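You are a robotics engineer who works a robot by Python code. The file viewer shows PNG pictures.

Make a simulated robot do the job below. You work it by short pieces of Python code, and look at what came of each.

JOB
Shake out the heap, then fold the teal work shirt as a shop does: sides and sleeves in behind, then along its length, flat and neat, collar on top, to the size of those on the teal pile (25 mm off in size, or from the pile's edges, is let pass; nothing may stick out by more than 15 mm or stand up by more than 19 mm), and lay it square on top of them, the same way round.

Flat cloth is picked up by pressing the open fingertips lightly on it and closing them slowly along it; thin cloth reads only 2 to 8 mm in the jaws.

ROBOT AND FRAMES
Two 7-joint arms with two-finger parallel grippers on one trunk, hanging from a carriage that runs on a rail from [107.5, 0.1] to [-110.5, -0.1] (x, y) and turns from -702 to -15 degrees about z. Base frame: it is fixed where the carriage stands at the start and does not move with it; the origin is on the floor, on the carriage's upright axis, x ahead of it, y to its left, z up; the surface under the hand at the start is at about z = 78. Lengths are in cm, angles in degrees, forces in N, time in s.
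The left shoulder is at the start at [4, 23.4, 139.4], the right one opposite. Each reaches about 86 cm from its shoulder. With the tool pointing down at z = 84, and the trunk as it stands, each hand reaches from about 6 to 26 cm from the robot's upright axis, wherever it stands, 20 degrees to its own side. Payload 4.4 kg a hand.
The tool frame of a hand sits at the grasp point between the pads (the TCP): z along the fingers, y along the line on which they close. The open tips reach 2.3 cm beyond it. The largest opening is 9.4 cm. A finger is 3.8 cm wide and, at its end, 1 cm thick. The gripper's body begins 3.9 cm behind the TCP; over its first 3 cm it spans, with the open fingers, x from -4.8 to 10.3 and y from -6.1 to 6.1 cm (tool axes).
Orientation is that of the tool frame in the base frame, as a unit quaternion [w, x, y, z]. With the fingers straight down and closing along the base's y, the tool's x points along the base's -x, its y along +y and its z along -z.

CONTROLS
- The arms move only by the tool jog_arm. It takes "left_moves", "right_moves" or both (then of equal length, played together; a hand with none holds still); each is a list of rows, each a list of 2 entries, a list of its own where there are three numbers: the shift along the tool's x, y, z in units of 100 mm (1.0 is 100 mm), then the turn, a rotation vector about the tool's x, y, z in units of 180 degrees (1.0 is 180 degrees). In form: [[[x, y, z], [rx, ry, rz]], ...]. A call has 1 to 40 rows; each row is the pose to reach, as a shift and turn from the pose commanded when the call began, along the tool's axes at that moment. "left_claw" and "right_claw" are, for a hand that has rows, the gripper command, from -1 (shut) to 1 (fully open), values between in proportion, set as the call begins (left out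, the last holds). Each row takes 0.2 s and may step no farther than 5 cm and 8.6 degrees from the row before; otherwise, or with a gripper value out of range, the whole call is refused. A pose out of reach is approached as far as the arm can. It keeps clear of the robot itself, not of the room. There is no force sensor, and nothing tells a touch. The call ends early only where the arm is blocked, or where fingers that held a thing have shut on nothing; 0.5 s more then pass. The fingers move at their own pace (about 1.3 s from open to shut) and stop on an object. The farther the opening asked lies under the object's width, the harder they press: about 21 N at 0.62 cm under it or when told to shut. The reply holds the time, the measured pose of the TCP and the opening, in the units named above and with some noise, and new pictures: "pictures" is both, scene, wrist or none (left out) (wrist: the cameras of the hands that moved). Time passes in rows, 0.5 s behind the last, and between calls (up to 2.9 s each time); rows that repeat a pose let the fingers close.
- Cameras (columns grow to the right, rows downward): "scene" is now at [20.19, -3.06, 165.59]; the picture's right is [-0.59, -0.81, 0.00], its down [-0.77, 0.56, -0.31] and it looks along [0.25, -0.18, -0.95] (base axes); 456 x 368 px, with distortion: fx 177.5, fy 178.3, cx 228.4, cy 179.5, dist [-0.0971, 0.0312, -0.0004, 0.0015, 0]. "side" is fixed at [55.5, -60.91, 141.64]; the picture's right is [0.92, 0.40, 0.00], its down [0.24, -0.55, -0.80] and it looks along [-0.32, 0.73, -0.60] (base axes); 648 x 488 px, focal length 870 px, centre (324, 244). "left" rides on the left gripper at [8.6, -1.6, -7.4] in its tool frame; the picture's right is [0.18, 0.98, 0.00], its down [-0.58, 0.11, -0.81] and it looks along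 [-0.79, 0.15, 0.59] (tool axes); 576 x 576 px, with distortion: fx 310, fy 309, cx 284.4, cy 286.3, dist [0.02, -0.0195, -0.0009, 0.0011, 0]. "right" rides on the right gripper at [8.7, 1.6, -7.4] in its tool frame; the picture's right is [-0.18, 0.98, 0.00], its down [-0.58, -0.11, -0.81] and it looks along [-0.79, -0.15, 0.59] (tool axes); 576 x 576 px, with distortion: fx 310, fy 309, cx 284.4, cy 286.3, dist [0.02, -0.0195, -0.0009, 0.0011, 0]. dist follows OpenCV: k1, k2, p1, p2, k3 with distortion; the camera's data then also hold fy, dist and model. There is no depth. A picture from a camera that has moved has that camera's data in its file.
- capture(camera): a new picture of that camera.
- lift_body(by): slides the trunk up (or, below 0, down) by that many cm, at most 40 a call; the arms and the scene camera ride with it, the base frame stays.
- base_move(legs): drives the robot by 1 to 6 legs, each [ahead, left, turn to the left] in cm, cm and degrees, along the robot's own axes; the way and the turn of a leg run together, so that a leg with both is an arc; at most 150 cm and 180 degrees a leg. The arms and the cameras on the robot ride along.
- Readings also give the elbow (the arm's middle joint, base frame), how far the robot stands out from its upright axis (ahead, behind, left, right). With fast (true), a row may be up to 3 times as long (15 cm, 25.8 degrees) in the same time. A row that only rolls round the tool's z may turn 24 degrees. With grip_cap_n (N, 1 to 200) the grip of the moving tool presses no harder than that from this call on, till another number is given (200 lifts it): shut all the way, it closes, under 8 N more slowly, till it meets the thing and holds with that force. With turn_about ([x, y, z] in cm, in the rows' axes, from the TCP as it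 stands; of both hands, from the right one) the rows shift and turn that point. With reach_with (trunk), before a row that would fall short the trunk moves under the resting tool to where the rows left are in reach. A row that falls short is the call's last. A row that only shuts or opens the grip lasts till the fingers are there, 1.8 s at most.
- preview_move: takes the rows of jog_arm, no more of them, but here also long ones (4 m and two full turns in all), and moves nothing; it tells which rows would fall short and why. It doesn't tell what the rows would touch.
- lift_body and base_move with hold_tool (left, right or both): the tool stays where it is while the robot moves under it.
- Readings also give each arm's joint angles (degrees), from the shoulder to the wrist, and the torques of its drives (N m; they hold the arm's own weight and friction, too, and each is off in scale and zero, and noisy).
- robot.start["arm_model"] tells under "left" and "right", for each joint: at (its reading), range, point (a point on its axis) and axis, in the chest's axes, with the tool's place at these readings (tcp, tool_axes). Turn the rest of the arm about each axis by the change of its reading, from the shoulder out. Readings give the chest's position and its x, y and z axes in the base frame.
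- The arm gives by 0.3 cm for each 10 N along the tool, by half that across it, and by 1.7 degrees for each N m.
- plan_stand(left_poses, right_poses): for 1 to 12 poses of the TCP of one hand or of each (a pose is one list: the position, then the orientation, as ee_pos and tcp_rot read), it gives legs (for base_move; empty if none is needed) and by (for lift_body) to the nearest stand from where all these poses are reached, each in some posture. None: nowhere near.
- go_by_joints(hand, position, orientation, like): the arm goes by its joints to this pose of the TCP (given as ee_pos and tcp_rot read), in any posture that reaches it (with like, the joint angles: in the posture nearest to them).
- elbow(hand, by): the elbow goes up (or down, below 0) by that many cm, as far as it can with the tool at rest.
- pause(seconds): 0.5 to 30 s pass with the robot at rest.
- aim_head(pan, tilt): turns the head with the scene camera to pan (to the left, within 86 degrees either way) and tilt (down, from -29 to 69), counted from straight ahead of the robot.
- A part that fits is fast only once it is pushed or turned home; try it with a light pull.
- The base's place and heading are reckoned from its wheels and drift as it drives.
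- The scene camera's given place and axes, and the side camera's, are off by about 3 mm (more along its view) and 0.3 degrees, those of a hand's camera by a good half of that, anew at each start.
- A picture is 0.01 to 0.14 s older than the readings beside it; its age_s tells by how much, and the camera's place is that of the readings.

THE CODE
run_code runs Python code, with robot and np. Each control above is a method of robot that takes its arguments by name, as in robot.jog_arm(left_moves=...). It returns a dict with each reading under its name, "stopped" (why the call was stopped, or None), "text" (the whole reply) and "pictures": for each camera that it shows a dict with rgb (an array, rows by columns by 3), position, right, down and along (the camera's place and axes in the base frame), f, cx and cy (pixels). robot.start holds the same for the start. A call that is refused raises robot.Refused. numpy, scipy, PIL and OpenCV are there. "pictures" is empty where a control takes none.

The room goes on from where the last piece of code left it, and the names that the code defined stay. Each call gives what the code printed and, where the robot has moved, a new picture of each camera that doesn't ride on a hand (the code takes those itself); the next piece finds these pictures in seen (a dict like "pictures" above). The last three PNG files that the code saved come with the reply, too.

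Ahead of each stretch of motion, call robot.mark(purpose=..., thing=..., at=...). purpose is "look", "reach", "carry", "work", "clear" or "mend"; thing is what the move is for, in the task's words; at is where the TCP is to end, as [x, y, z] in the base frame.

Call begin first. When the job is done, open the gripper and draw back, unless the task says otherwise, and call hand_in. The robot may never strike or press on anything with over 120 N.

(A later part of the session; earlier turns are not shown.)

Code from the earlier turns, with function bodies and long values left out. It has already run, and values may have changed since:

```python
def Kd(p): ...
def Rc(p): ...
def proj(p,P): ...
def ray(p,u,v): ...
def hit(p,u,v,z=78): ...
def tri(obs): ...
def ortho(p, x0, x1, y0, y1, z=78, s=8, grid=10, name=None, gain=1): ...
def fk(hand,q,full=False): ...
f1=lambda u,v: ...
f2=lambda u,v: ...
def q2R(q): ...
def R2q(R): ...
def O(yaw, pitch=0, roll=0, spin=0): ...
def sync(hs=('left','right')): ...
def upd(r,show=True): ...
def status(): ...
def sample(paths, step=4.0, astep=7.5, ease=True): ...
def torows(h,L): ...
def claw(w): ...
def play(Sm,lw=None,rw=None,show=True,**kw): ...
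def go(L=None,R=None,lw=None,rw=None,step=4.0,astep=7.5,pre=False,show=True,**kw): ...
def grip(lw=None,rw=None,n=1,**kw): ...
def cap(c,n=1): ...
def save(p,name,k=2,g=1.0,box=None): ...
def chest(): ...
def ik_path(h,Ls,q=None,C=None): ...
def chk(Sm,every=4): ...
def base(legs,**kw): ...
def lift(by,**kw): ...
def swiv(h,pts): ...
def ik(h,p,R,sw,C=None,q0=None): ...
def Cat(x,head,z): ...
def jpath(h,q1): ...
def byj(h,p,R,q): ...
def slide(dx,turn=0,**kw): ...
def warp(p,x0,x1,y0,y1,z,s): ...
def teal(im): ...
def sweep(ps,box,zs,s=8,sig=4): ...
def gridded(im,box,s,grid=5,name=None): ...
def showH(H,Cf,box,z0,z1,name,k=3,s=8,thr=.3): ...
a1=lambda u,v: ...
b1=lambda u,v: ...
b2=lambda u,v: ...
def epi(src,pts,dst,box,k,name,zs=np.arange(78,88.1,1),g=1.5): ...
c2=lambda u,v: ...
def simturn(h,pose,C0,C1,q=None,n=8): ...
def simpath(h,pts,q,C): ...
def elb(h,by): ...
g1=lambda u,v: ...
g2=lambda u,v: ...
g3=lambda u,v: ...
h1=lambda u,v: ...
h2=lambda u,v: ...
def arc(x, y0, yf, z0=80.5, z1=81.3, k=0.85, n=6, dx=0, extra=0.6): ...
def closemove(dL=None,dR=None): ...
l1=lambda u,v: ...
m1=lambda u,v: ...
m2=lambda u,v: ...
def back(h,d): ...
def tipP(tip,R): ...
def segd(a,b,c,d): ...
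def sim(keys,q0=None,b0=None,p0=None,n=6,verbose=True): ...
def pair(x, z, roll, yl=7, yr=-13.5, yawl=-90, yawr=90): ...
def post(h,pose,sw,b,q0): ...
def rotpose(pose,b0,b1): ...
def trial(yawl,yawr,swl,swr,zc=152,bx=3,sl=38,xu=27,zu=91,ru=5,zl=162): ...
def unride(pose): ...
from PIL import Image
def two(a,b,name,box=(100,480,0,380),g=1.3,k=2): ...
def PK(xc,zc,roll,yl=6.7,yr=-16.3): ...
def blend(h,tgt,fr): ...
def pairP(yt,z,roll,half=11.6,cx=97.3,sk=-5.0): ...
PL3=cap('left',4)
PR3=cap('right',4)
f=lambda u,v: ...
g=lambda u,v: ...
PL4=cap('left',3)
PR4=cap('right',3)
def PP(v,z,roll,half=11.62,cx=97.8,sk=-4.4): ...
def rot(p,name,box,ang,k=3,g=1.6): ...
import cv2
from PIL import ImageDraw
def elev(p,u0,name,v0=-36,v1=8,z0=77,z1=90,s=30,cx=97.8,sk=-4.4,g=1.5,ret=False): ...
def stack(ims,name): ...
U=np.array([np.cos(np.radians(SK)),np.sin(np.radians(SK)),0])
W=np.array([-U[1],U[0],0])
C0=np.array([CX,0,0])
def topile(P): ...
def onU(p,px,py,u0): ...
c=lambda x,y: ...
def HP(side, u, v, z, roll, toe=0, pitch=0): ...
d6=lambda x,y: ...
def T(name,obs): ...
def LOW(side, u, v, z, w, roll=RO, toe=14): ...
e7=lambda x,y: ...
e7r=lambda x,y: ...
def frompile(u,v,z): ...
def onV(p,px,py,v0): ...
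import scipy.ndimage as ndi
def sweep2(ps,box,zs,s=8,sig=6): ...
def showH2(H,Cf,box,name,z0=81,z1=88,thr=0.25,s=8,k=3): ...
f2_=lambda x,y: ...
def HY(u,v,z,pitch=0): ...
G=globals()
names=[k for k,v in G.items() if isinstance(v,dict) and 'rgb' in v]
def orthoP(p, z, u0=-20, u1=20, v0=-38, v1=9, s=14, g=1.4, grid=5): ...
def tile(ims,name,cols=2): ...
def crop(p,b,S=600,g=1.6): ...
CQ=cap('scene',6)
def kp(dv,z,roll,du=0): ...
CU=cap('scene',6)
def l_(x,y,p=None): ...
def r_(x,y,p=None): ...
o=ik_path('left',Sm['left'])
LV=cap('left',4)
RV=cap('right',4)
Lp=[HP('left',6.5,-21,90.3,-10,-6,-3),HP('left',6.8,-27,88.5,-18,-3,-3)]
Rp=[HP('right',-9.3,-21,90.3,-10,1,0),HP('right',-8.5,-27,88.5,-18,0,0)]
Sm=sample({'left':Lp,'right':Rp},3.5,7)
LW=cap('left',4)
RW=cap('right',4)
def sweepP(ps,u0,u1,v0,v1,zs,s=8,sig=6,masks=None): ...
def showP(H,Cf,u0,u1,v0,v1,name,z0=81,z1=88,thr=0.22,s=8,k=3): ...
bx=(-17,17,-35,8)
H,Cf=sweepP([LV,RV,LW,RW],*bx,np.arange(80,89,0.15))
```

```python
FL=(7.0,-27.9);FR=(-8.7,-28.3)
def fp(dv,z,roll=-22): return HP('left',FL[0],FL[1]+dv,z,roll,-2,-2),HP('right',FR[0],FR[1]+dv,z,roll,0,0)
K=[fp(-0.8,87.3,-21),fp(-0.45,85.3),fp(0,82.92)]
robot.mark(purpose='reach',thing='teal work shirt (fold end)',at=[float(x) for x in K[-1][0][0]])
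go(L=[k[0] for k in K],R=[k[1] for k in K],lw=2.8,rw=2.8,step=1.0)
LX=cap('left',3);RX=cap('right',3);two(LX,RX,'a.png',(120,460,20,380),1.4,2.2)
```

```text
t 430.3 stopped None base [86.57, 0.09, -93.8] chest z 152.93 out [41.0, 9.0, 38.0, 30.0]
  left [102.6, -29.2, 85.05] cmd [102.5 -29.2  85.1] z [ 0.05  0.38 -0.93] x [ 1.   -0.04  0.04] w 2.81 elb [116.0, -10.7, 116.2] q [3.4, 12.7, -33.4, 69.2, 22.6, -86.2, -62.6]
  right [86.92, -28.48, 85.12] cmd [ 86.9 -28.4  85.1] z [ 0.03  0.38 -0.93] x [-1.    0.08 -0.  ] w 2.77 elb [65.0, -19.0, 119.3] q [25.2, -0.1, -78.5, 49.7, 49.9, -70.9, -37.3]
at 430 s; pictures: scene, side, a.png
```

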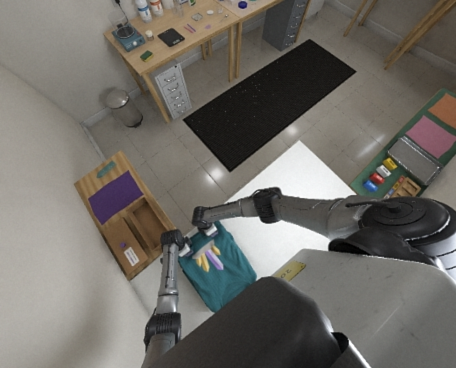

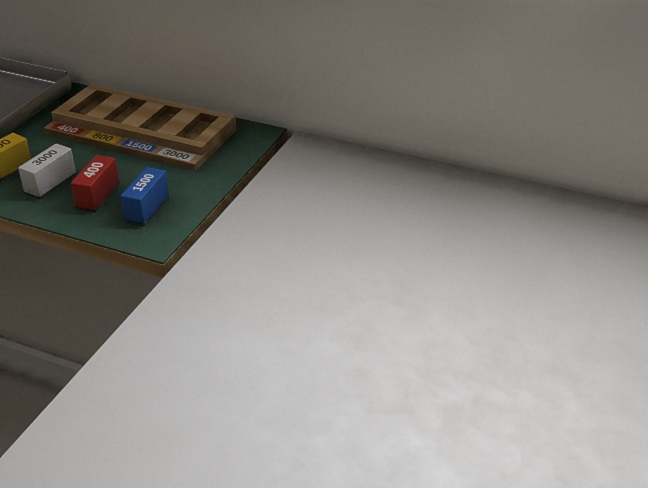

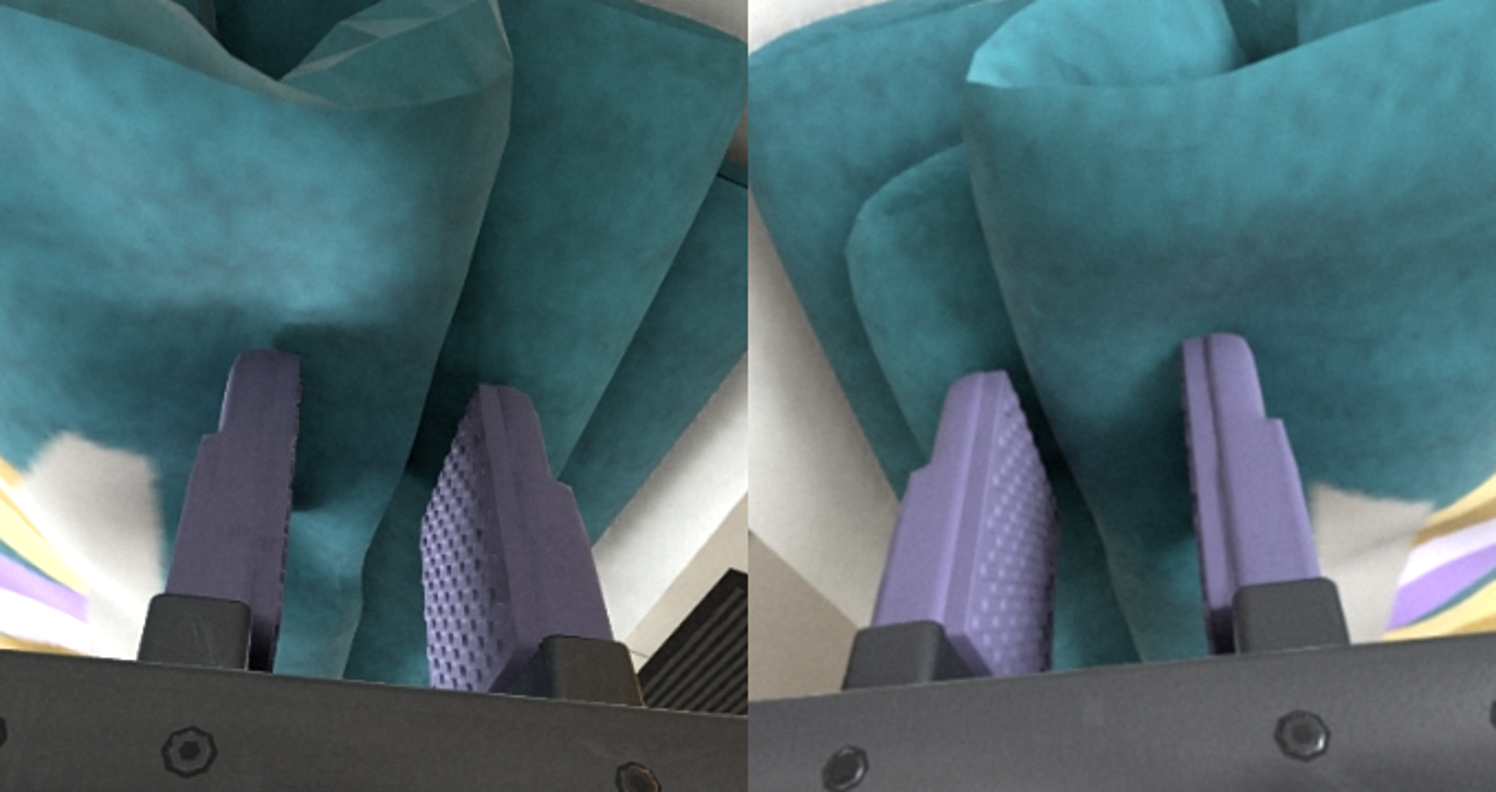

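```python
k=fp(0.9,83.05);fr=(.35,.8,1,1)
play({'left':blend('left',k[0],fr),'right':blend('right',k[1],fr)},lw=0,rw=0)
LY=cap('left',3);RY=cap('right',3);two(LY,RY,'a.png',(120,460,20,380),1.4,2.2)
```

```text
t 431.6 stopped None base [86.57, 0.09, -93.8] chest z 152.91 out [40.0, 9.0, 38.0, 30.0]
  left [102.68, -28.45, 85.27] cmd [102.6 -28.3  85.2] z [ 0.05  0.37 -0.93] x [ 1.   -0.04  0.04] w 0.38 elb [116.1, -9.7, 116.1] q [1.7, 12.7, -32.3, 71.2, 21.4, -86.9, -62.7]
  right [87.11, -27.7, 85.36] cmd [ 87.  -27.5  85.2] z [ 0.03  0.37 -0.93] x [-1.    0.08  0.  ] w 0.65 elb [64.4, -18.6, 119.0] q [24.5, 0.8, -78.8, 52.5, 48.9, -71.4, -35.3]
at 432 s; pictures: scene, side, a.png
```

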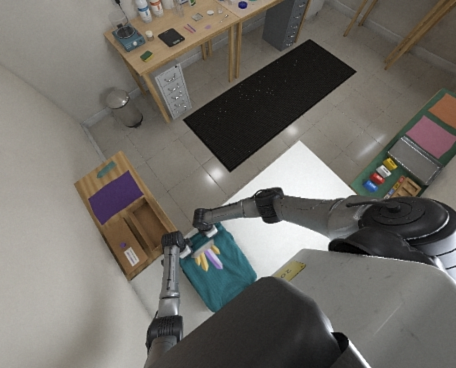

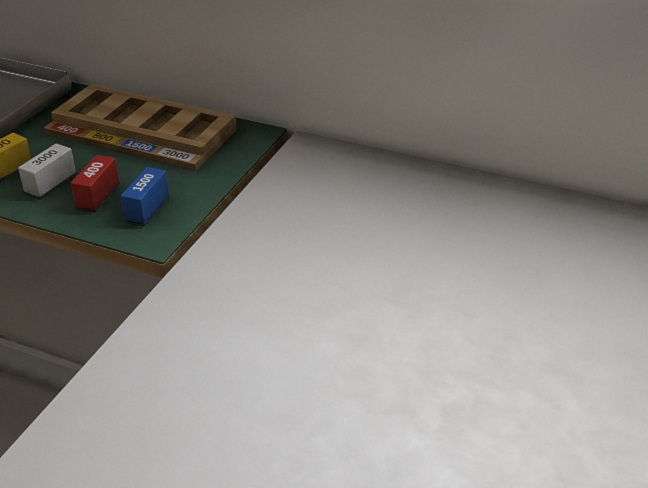

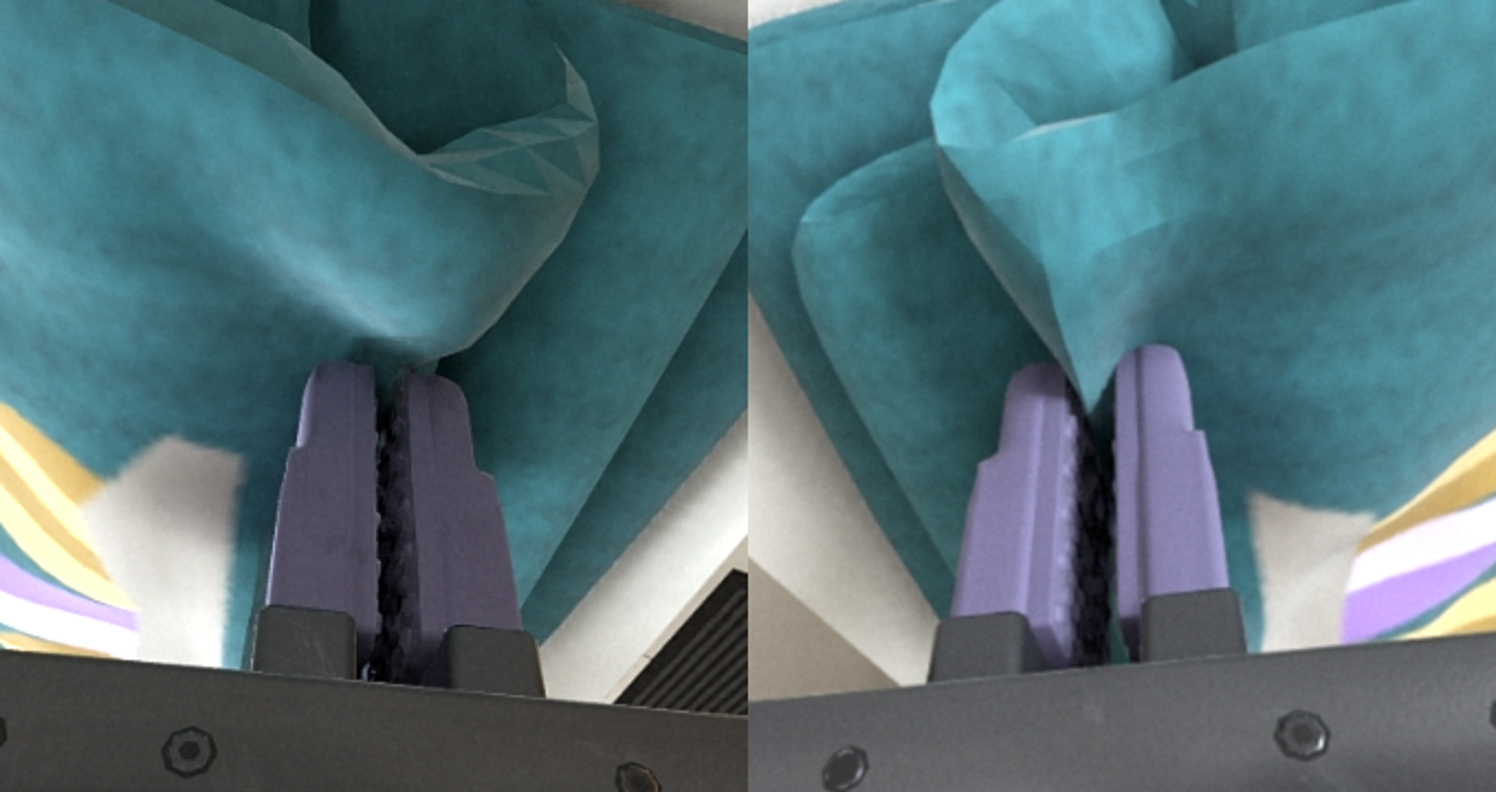

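```python
K=[fp(0.7,84.6),fp(-0.6,85.4),fp(-2.3,85.0)]
robot.mark(purpose='carry',thing='teal work shirt (square it on the pile)',at=[float(x) for x in K[-1][0][0]])
go(L=[k[0] for k in K],R=[k[1] for k in K],step=0.8)
LZ=cap('left',3);RZ=cap('right',3);two(LZ,RZ,'a.png',(0,576,0,340),1.5,1.35)
CZ=cap('scene',6);tile([orthoP(CU,84),orthoP(CZ,84),orthoP(CQ,84)],'b.png')
```

```text
t 433.8 stopped None base [86.57, 0.09, -93.8] chest z 152.91 out [43.0, 9.0, 38.0, 30.0]
  left [102.39, -31.43, 87.12] cmd [102.4 -31.5  87.1] z [ 0.05  0.38 -0.92] x [ 1.   -0.04  0.04] w 0.38 elb [115.8, -11.8, 116.4] q [5.1, 12.5, -32.0, 71.2, 22.7, -90.2, -63.1]
  right [86.71, -30.72, 87.13] cmd [ 86.7 -30.7  87.1] z [ 0.03  0.38 -0.93] x [-1.    0.08  0.  ] w 0.57 elb [64.4, -20.2, 119.9] q [27.2, 0.7, -77.2, 52.3, 50.5, -74.1, -36.9]
at 434 s; pictures: scene, side, a.png, b.png
```

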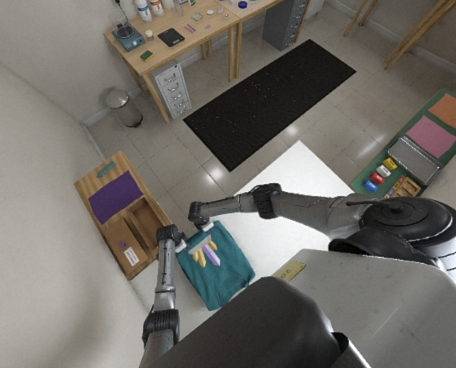

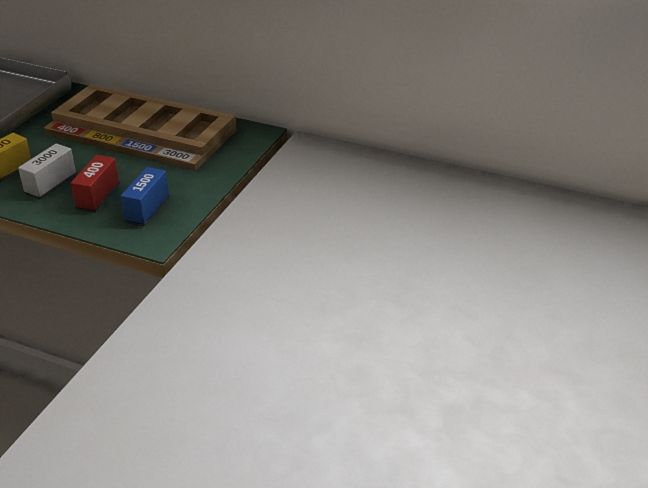

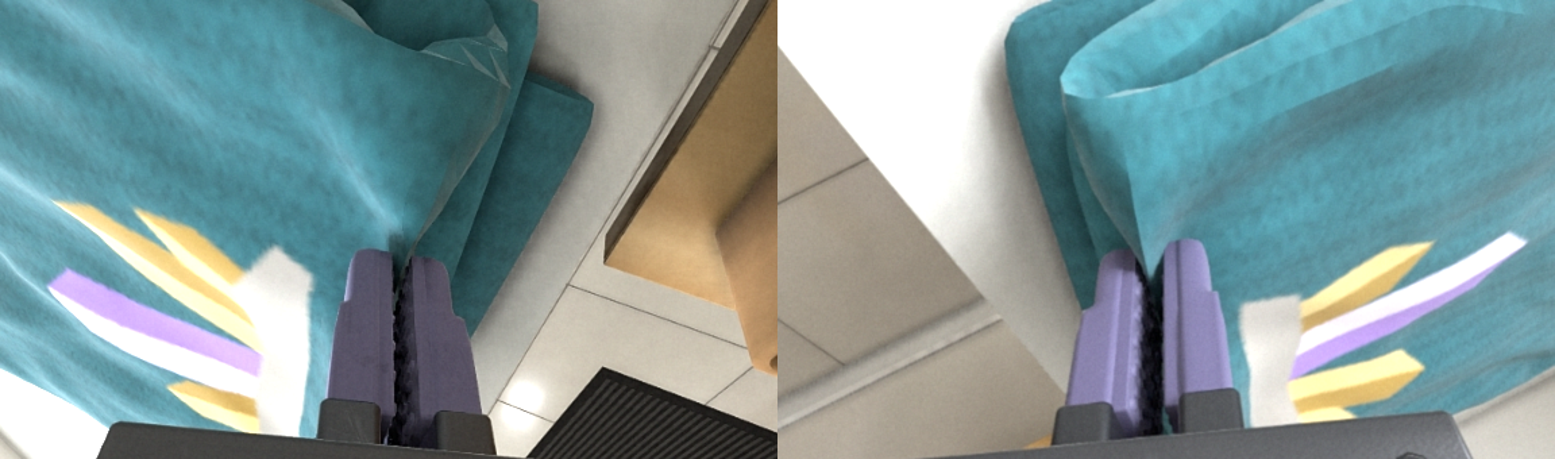

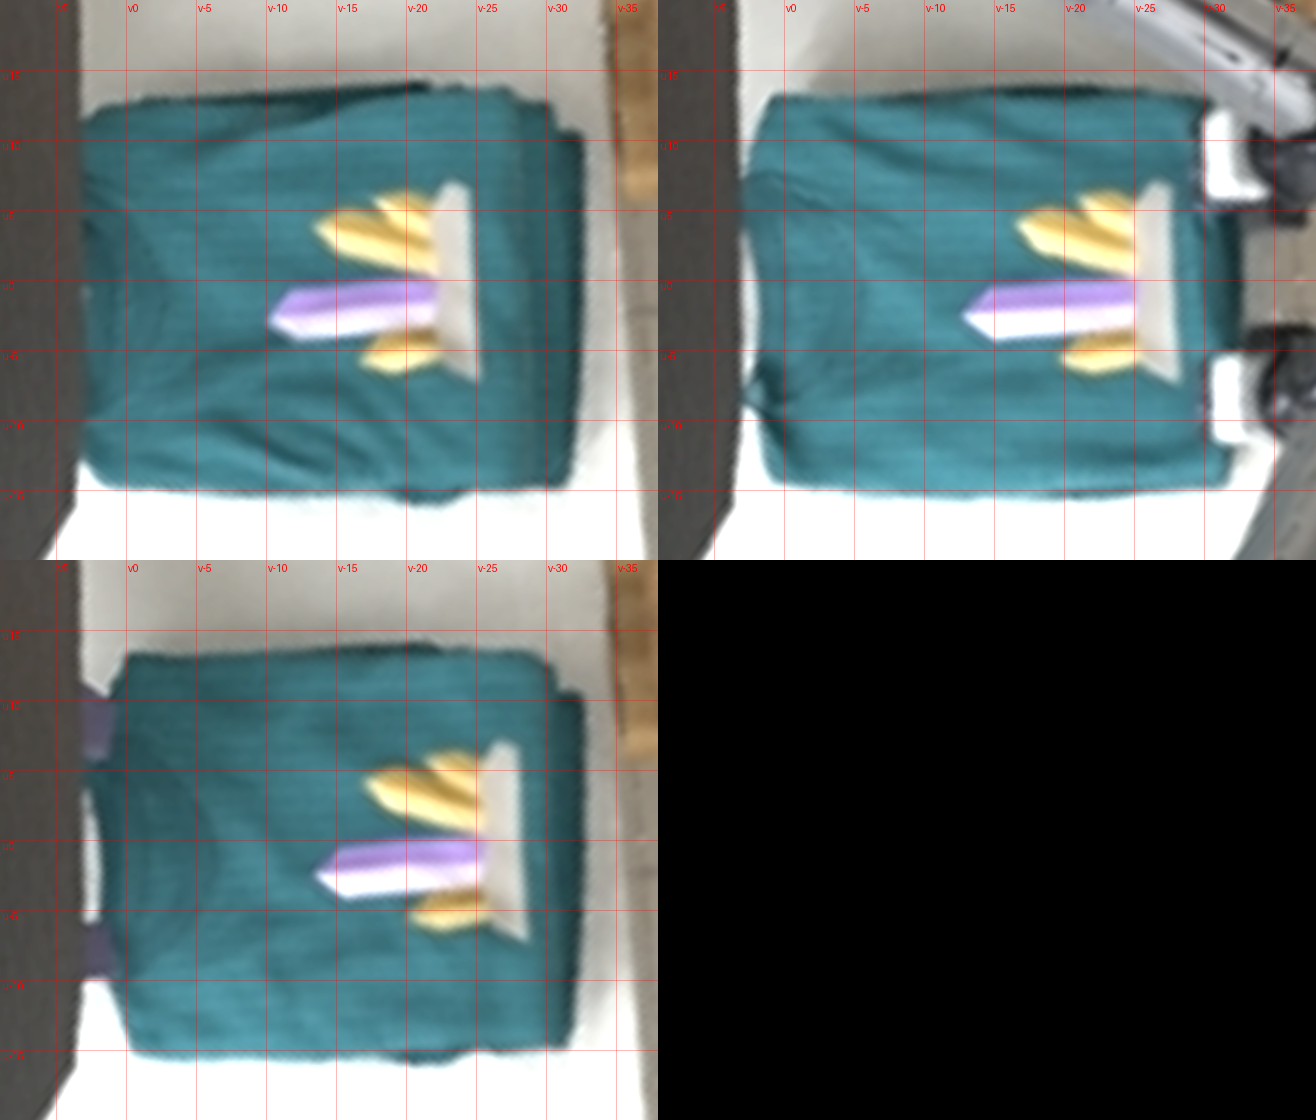

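```python
K=[fp(-2.75,84.2),fp(-2.85,83.45)]
go(L=[k[0] for k in K],R=[k[1] for k in K],step=0.6,show=False)
robot.mark(purpose='clear',thing='teal work shirt (fold end)',at=[float(x) for x in fp(-2.5,90,-12)[0][0]])
k=fp(-3.9,83.05);fr=(.4,.9,1)
play({'left':blend('left',k[0],fr),'right':blend('right',k[1],fr)},lw=3.0,rw=3.0,show=False)
K=[fp(-4.0,86.0,-20),fp(-2.5,90,-10)]
go(L=[k[0] for k in K],R=[k[1] for k in K],step=2.0)
LA2=cap('left',4);RA2=cap('right',4);two(LA2,RA2,'a.png',(0,576,0,340),1.5,1.35)
CA2=cap('scene',6);tile([orthoP(LA2,84),orthoP(RA2,84),orthoP(CA2,84)],'b.png')
```

```text
t 438.0 stopped None base [86.57, 0.09, -93.8] chest z 153.0 out [39.0, 9.0, 41.0, 33.0]
  left [102.39, -31.21, 92.32] cmd [102.4 -31.2  92.3] z [ 0.04  0.17 -0.98] x [ 1.   -0.04  0.04] w 2.96 elb [119.3, -7.8, 116.7] q [-1.5, 17.5, -32.3, 90.9, 17.9, -90.0, -57.3]
  right [86.67, -30.45, 92.29] cmd [ 86.7 -30.4  92.3] z [ 0.01  0.18 -0.98] x [-1.    0.08  0.  ] w 2.96 elb [59.1, -20.1, 120.1] q [28.0, 8.9, -81.7, 75.4, 40.2, -77.0, -20.7]
at 438 s; pictures: scene, side, a.png, b.png
```

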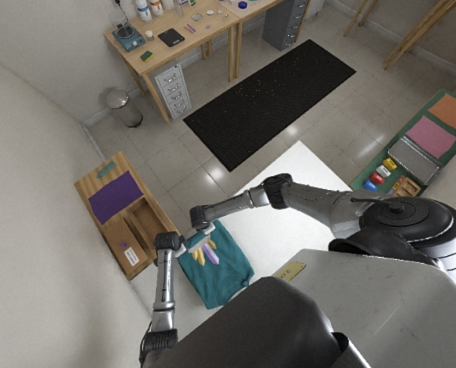

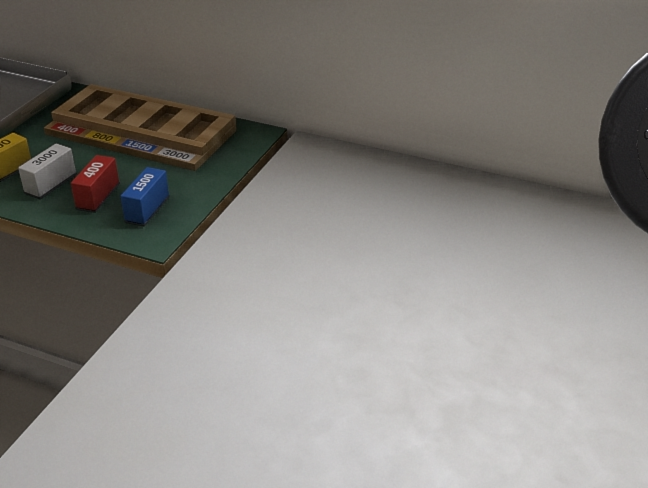

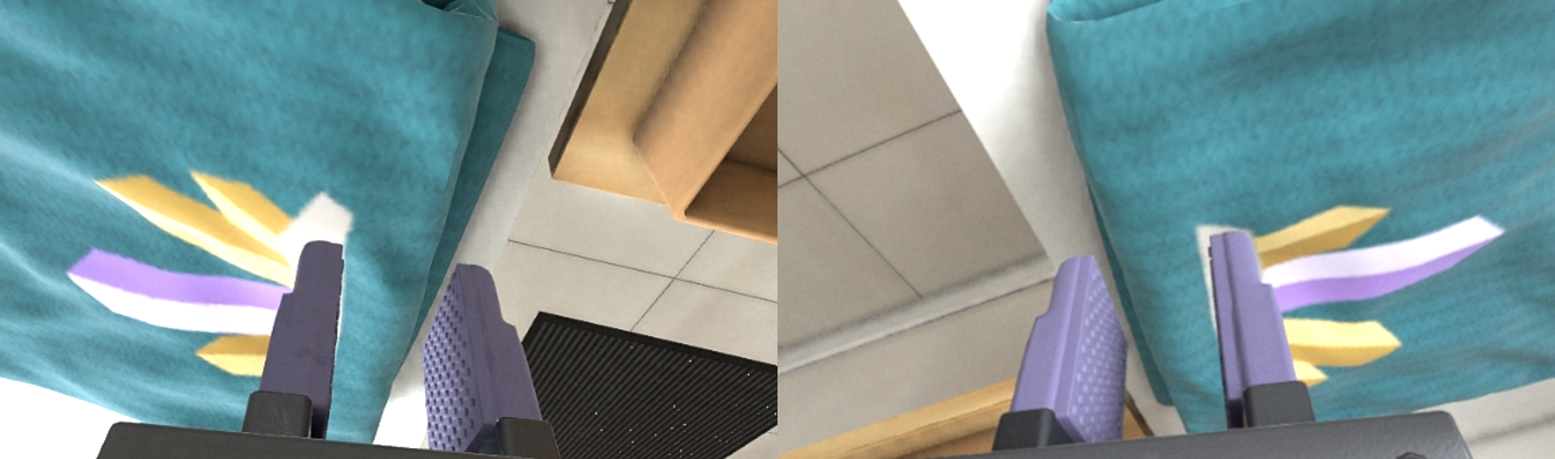

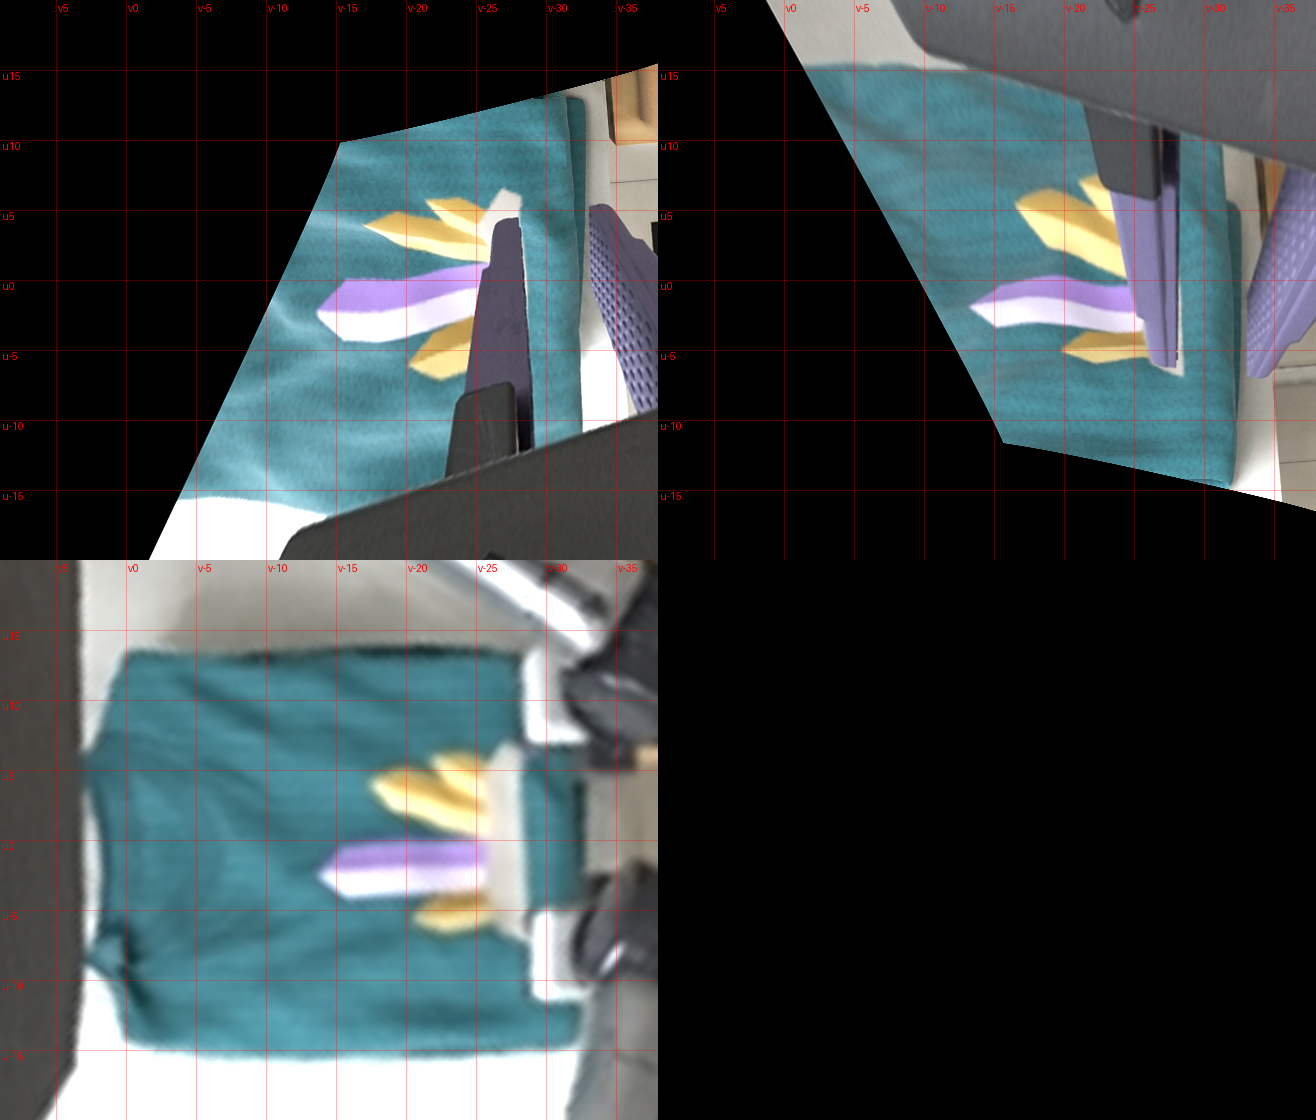

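```python
def pp(vl,z,ul=11.2,ur=-12.0,vr=None,roll=0): return HP('left',ul,vl,z,roll,-3,-1),HP('right',ur,(vl-0.5 if vr is None else vr),z,roll,0,0)
k=pp(-26.3,90.5)
Sm=sample({'left':[k[0]],'right':[k[1]]},3,6)
o=ik_path('left',Sm['left']+[pp(-26.3,83)[0],pp(-20,89)[0],pp(-13,89)[0],pp(-13,83)[0],pp(-4,88)[0]]);print([round(float(x[1][0]),1) for x in o])
robot.mark(purpose='reach',thing='teal work shirt (side folds)',at=[float(x) for x in k[0][0]])
play(Sm,lw=5.5,rw=5.5)
LB2=cap('left',4);RB2=cap('right',4);two(LB2,RB2,'a.png',(0,576,0,340),1.5,1.35)
def fmask(p,w):
    pass
bx=(-17,17,-35,0)
H1,C1=sweepP([LA2,LB2],*bx,np.arange(80,89,0.12));H2,C2=sweepP([RA2,RB2],*bx,np.arange(80,89,0.12))
showP(H1,C1,*bx,'t1.png',thr=0.4);showP(H2,C2,*bx,'t2.png',thr=0.4);tile([Image.open('t1.png'),Image.open('t2.png')],'b.png')
```

```text
[120.2, 122.0, 123.7, 124.5, 121.8, 125.6, 127.0, 124.7, 127.6]
t 439.2 stopped None base [86.57, 0.09, -93.8] chest z 152.94 out [31.0, 9.0, 46.0, 38.0]
  left [106.99, -27.11, 92.83] cmd [106.9 -27.1  92.8] z [ 0.02  0.   -1.  ] x [ 1.   -0.02  0.02] w 5.47 elb [124.3, -1.3, 118.6] q [-13.1, 24.7, -28.9, 102.0, 13.9, -79.0, -55.6]
  right [83.85, -25.91, 92.83] cmd [ 83.8 -25.8  92.8] z [ 0.  0. -1.] x [-1.    0.08 -0.  ] w 5.47 elb [54.2, -16.7, 119.4] q [23.6, 16.8, -85.7, 90.1, 25.7, -76.4, -10.2]
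at 439 s; pictures: scene, side, t1.png, t2.png, b.png
```

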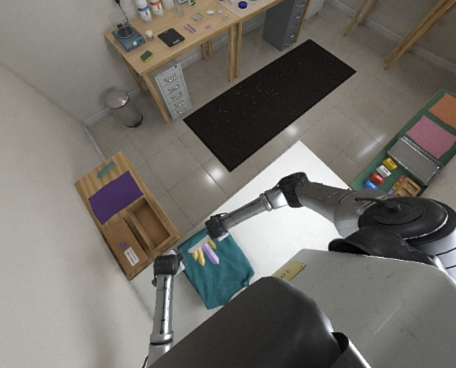

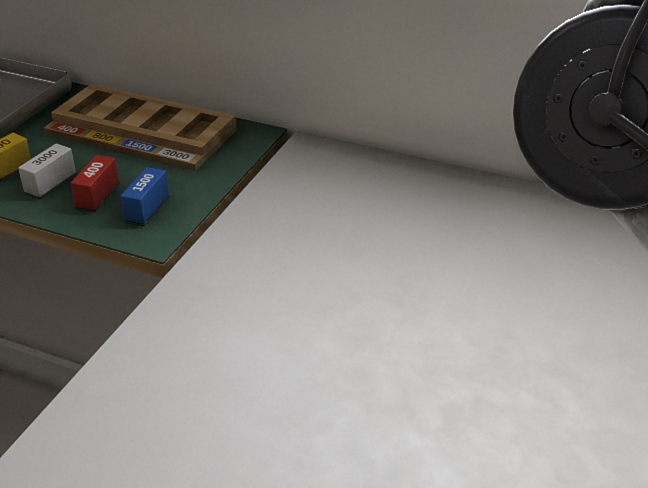

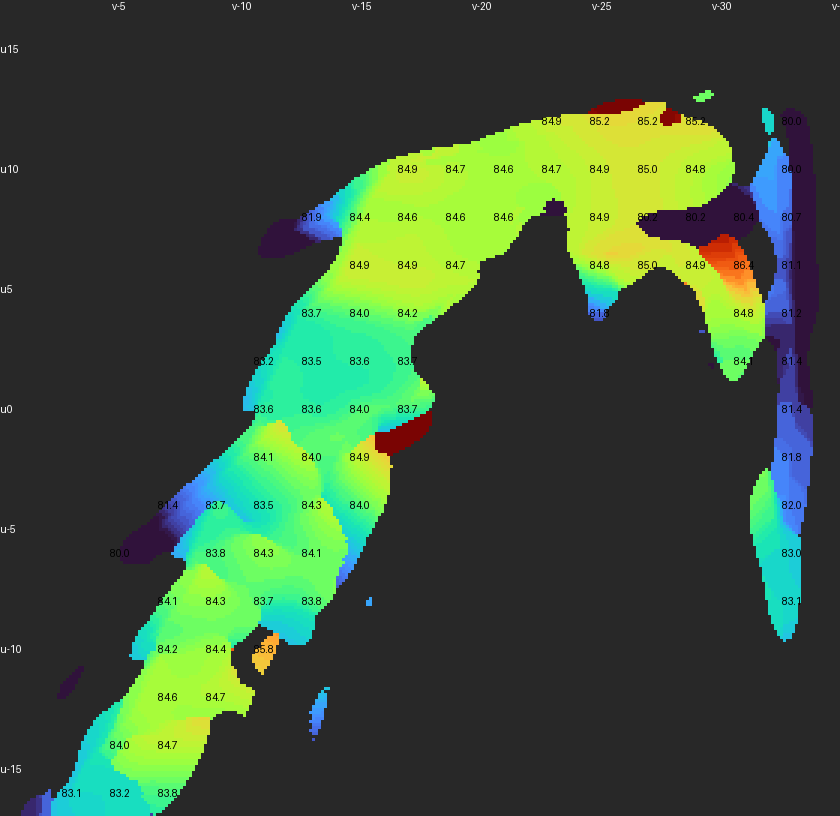

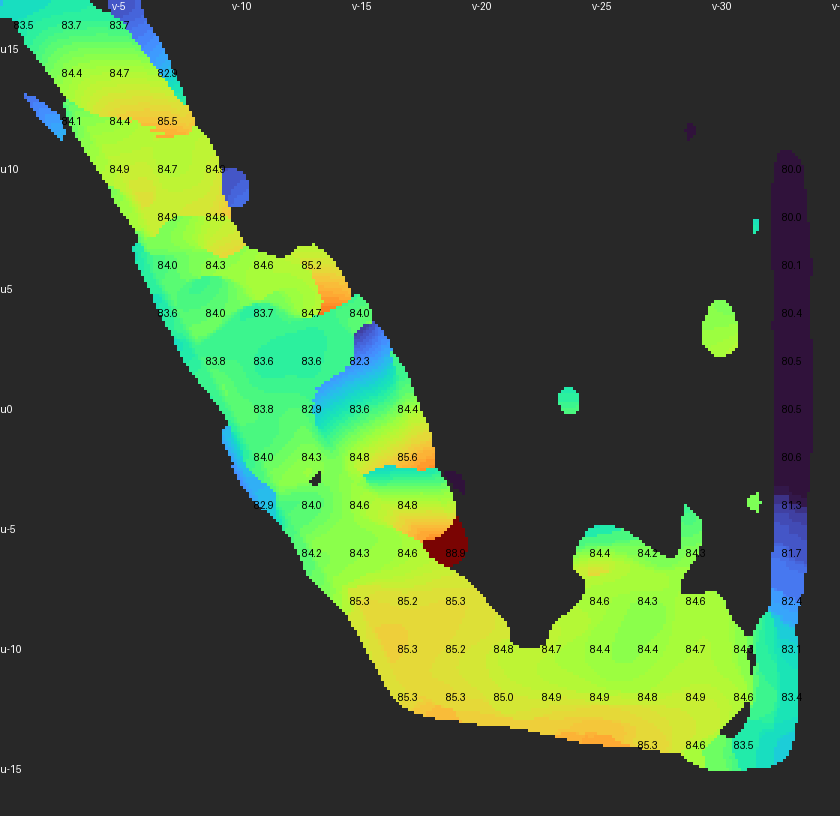

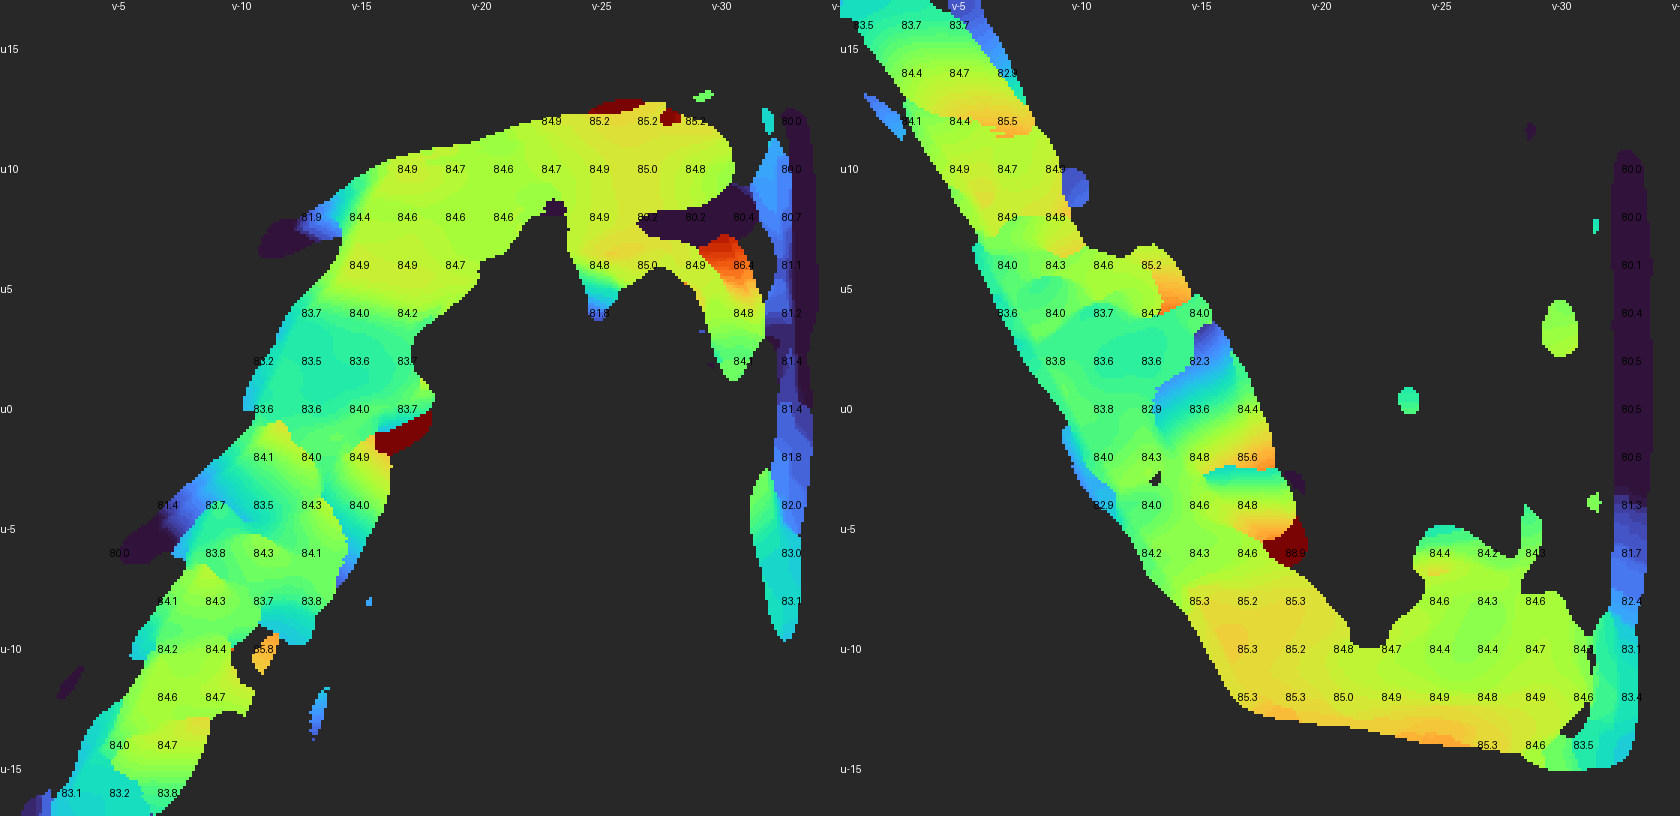

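```python
two(LB2,RB2,'a.png',(0,576,0,340),1.5,1.35)
tile([orthoP(LB2,83,u0=0,u1=20,s=22,g=1.7,grid=2.5),orthoP(RB2,83,u0=-20,u1=0,s=22,grid=2.5)],'b.png',1)
print(topile(LB2['position']),topile(RB2['position']))
```

```text
[ 19.7 -24.3 100.4] [-20.5 -25.2 100.3]
at 439 s; pictures: a.png, b.png
```

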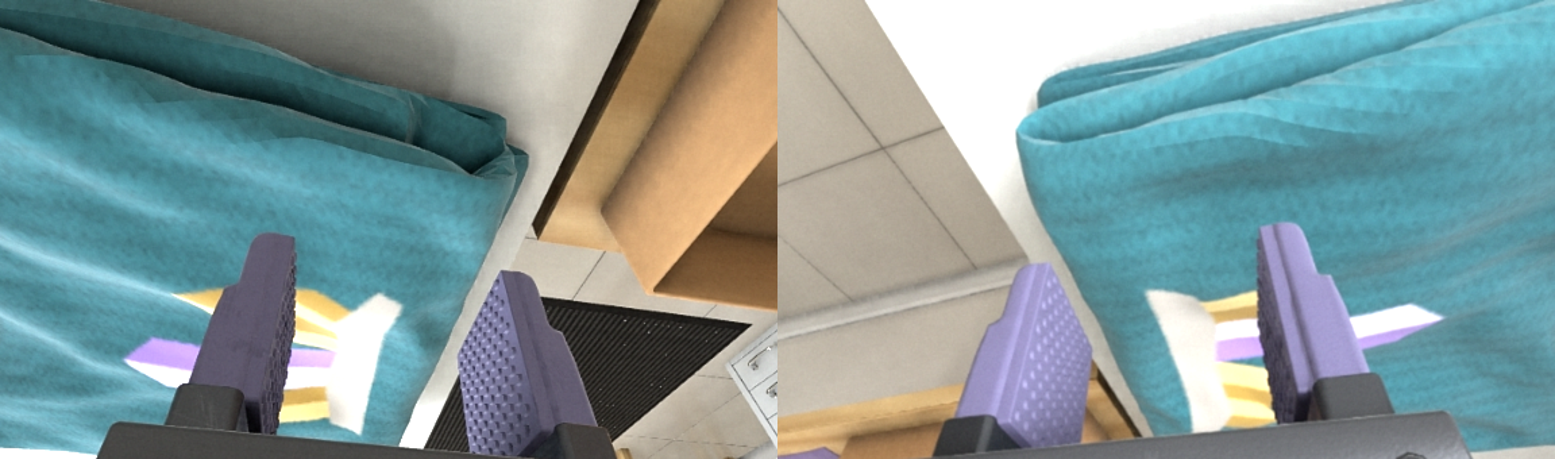

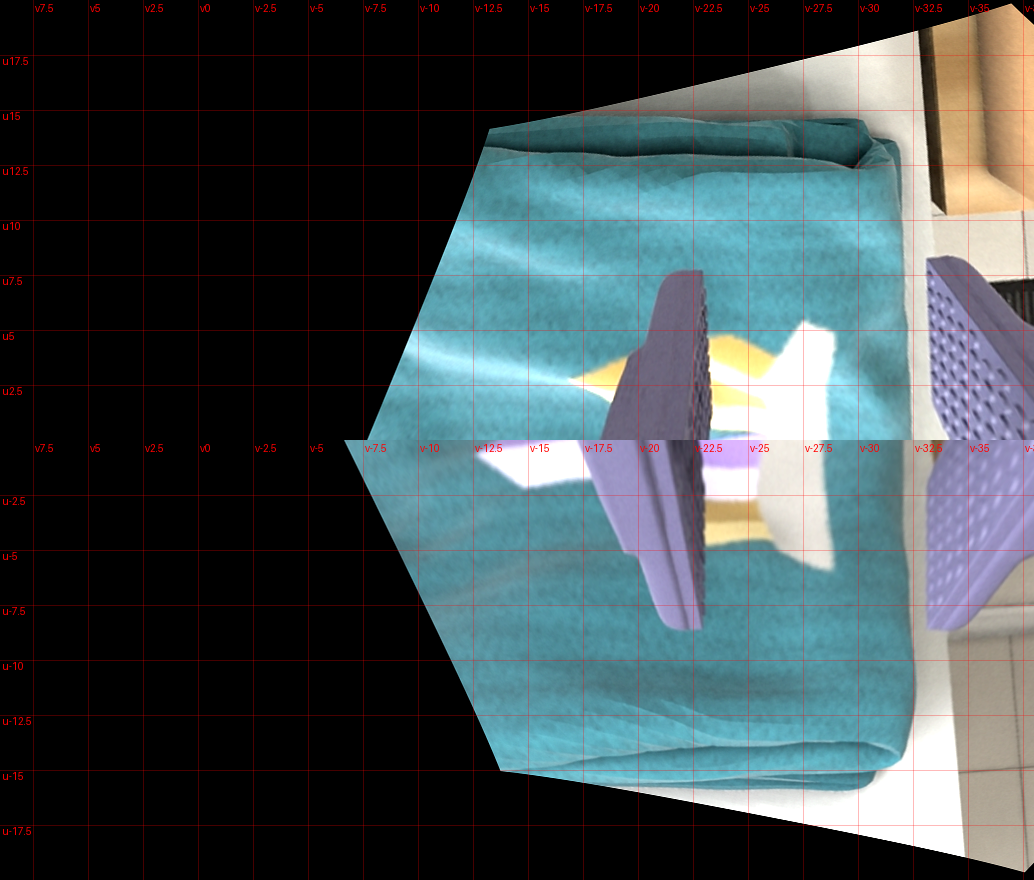

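```python
for k in names[:-40]:
    p=G[k];print(k,np.round(topile(np.array(p['position'])),0),np.round(p['along'],1),end=' | ')
tile([orthoP(p,80.6,s=16,g=1.3,grid=2.5) for p in (PL3,PR3,PL4,PR4)],'a.png')
```

```text
p [-24. -25. 105.] [ 0.8 -0.2 -0.6] | Rr [-50. -27. 111.] [ 0.8 -0.1 -0.6] | S2 [-80. -18. 166.] [ 0.1 -0.3 -0.9] | p1 [-34.  -6.  89.] [ 0.6 -0.6 -0.5] | p2 [-40. -29. 104.] [ 0.6  0.5 -0.6] | PILE_L [-50.   0. 135.] [ 0.7 -0.4 -0.6] | A1 [-52. -26. 111.] [ 0.8  0.2 -0.6] | B1 [-43.   8. 102.] [ 0.7 -0.6 -0.4] | B2 [-40. -29. 104.] [ 0.6  0.5 -0.6] | B0 [-55. -16. 170.] [ 0.1 -0.3 -0.9] | H3 [-38. -64. 142.] [-0.3  0.7 -0.6] | Traceback (most recent call last):
  File "code199", line 2, in <module>
    p=G[k];print(k,np.round(topile(np.array(p['position'])),0),np.round(p['along'],1),end=' | ')
                                            ~^^^^^^^^^^^^
IndexError: only integers, slices (`:`), ellipsis (`...`), numpy.newaxis (`None`) and integer or boolean arrays are valid indices
at 439 s; pictures: none, as the robot has not moved
```

```python
GG=globals()
for k_ in names[:-40]:
    p_=GG[k_]
    if isinstance(p_,dict): print(k_,np.round(topile(np.array(p_['position'])),0),np.round(p_['along'],1),end=' | ')
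tile([orthoP(p,80.6,s=16,g=1.3,grid=2.5) for p in (PL3,PR3,PL4,PR4)],'a.png')
```

```text
Rr [-50. -27. 111.] [ 0.8 -0.1 -0.6] | S2 [-80. -18. 166.] [ 0.1 -0.3 -0.9] | p1 [-34.  -6.  89.] [ 0.6 -0.6 -0.5] | p2 [-40. -29. 104.] [ 0.6  0.5 -0.6] | PILE_L [-50.   0. 135.] [ 0.7 -0.4 -0.6] | A1 [-52. -26. 111.] [ 0.8  0.2 -0.6] | B1 [-43.   8. 102.] [ 0.7 -0.6 -0.4] | B2 [-40. -29. 104.] [ 0.6  0.5 -0.6] | B0 [-55. -16. 170.] [ 0.1 -0.3 -0.9] | H3 [-38. -64. 142.] [-0.3  0.7 -0.6] | p0 [-63. -25. 169.] [-0.2 -0.2 -0.9] | D1 [-63.  13. 107.] [ 1.  -0.  -0.3] | D2 [-60. -27. 108.] [ 0.9  0.  -0.4] | D3 [-38. -64. 142.] [-0.3  0.7 -0.6] | E1 [-91.  11.  95.] [ 0.9  0.1 -0.4] | E2 [-90. -25.  96.] [ 0.8 -0.1 -0.5] | E3 [-38. -64. 142.] [-0.3  0.7 -0.6] | F0 [-66.  -9. 168.] [ 0.2 -0.2 -0.9] | G1 [-54.  18.  98.] [ 0.2 -0.8 -0.6] | G2 [-52. -28.  97.] [ 0.2  0.8 -0.6] | G3 [-38. -64. 142.] [-0.3  0.7 -0.6] | H0 [-54.  -8. 164.] [ 0.2 -0.2 -0.9] | I0 [-90. -10. 164.] [ 0.2 -0.2 -0.9] | I1 [-95.  12. 100.] [ 0.9  0.2 -0.5] | I2 [-92. -34. 102.] [ 0.8 -0.1 -0.6] | J0 [-90. -10. 169.] [ 0.2 -0.2 -0.9] | J3 [-38. -64. 142.] [-0.3  0.7 -0.6] | K0 [-63. -25. 169.] [-0.2 -0.2 -0.9] | K1 [-21. -30.  97.] [-0.8 -0.2 -0.6] | p3 [-38. -64. 142.] [-0.3  0.7 -0.6] | L3 [-38. -64. 142.] [-0.3  0.7 -0.6] | L1 [-22.   5. 101.] [-0.8 -0.2 -0.6] | M1 [-26.  -2.  99.] [-0.8 -0.1 -0.6] | M2 [-97. -12.  94.] [ 0.8 -0.1 -0.6] | M3 [-38. -64. 142.] [-0.3  0.7 -0.6] | N1 [-24. -29.  98.] [-0.8 -0.3 -0.6] | N0 [-63. -25. 169.] [-0.2 -0.2 -0.9] | P3 [-38. -64. 142.] [-0.3  0.7 -0.6] | pS [-38. -64. 142.] [-0.3  0.7 -0.6] | pC [ -9. -21. 182.] [-0.2 -0.2 -0.9] | STRIP [-73.  -9. 179.] [ 0.3 -0.2 -0.9] | pL2 [-88.   9.  88.] [ 0.2 -0.8 -0.6] | pR2 [-85. -29.  88.] [ 0.2  0.8 -0.6] | PC2 [-39.  -6. 179.] [ 0.3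 -0.2 -0.9] |
at 439 s; pictures: a.png
```

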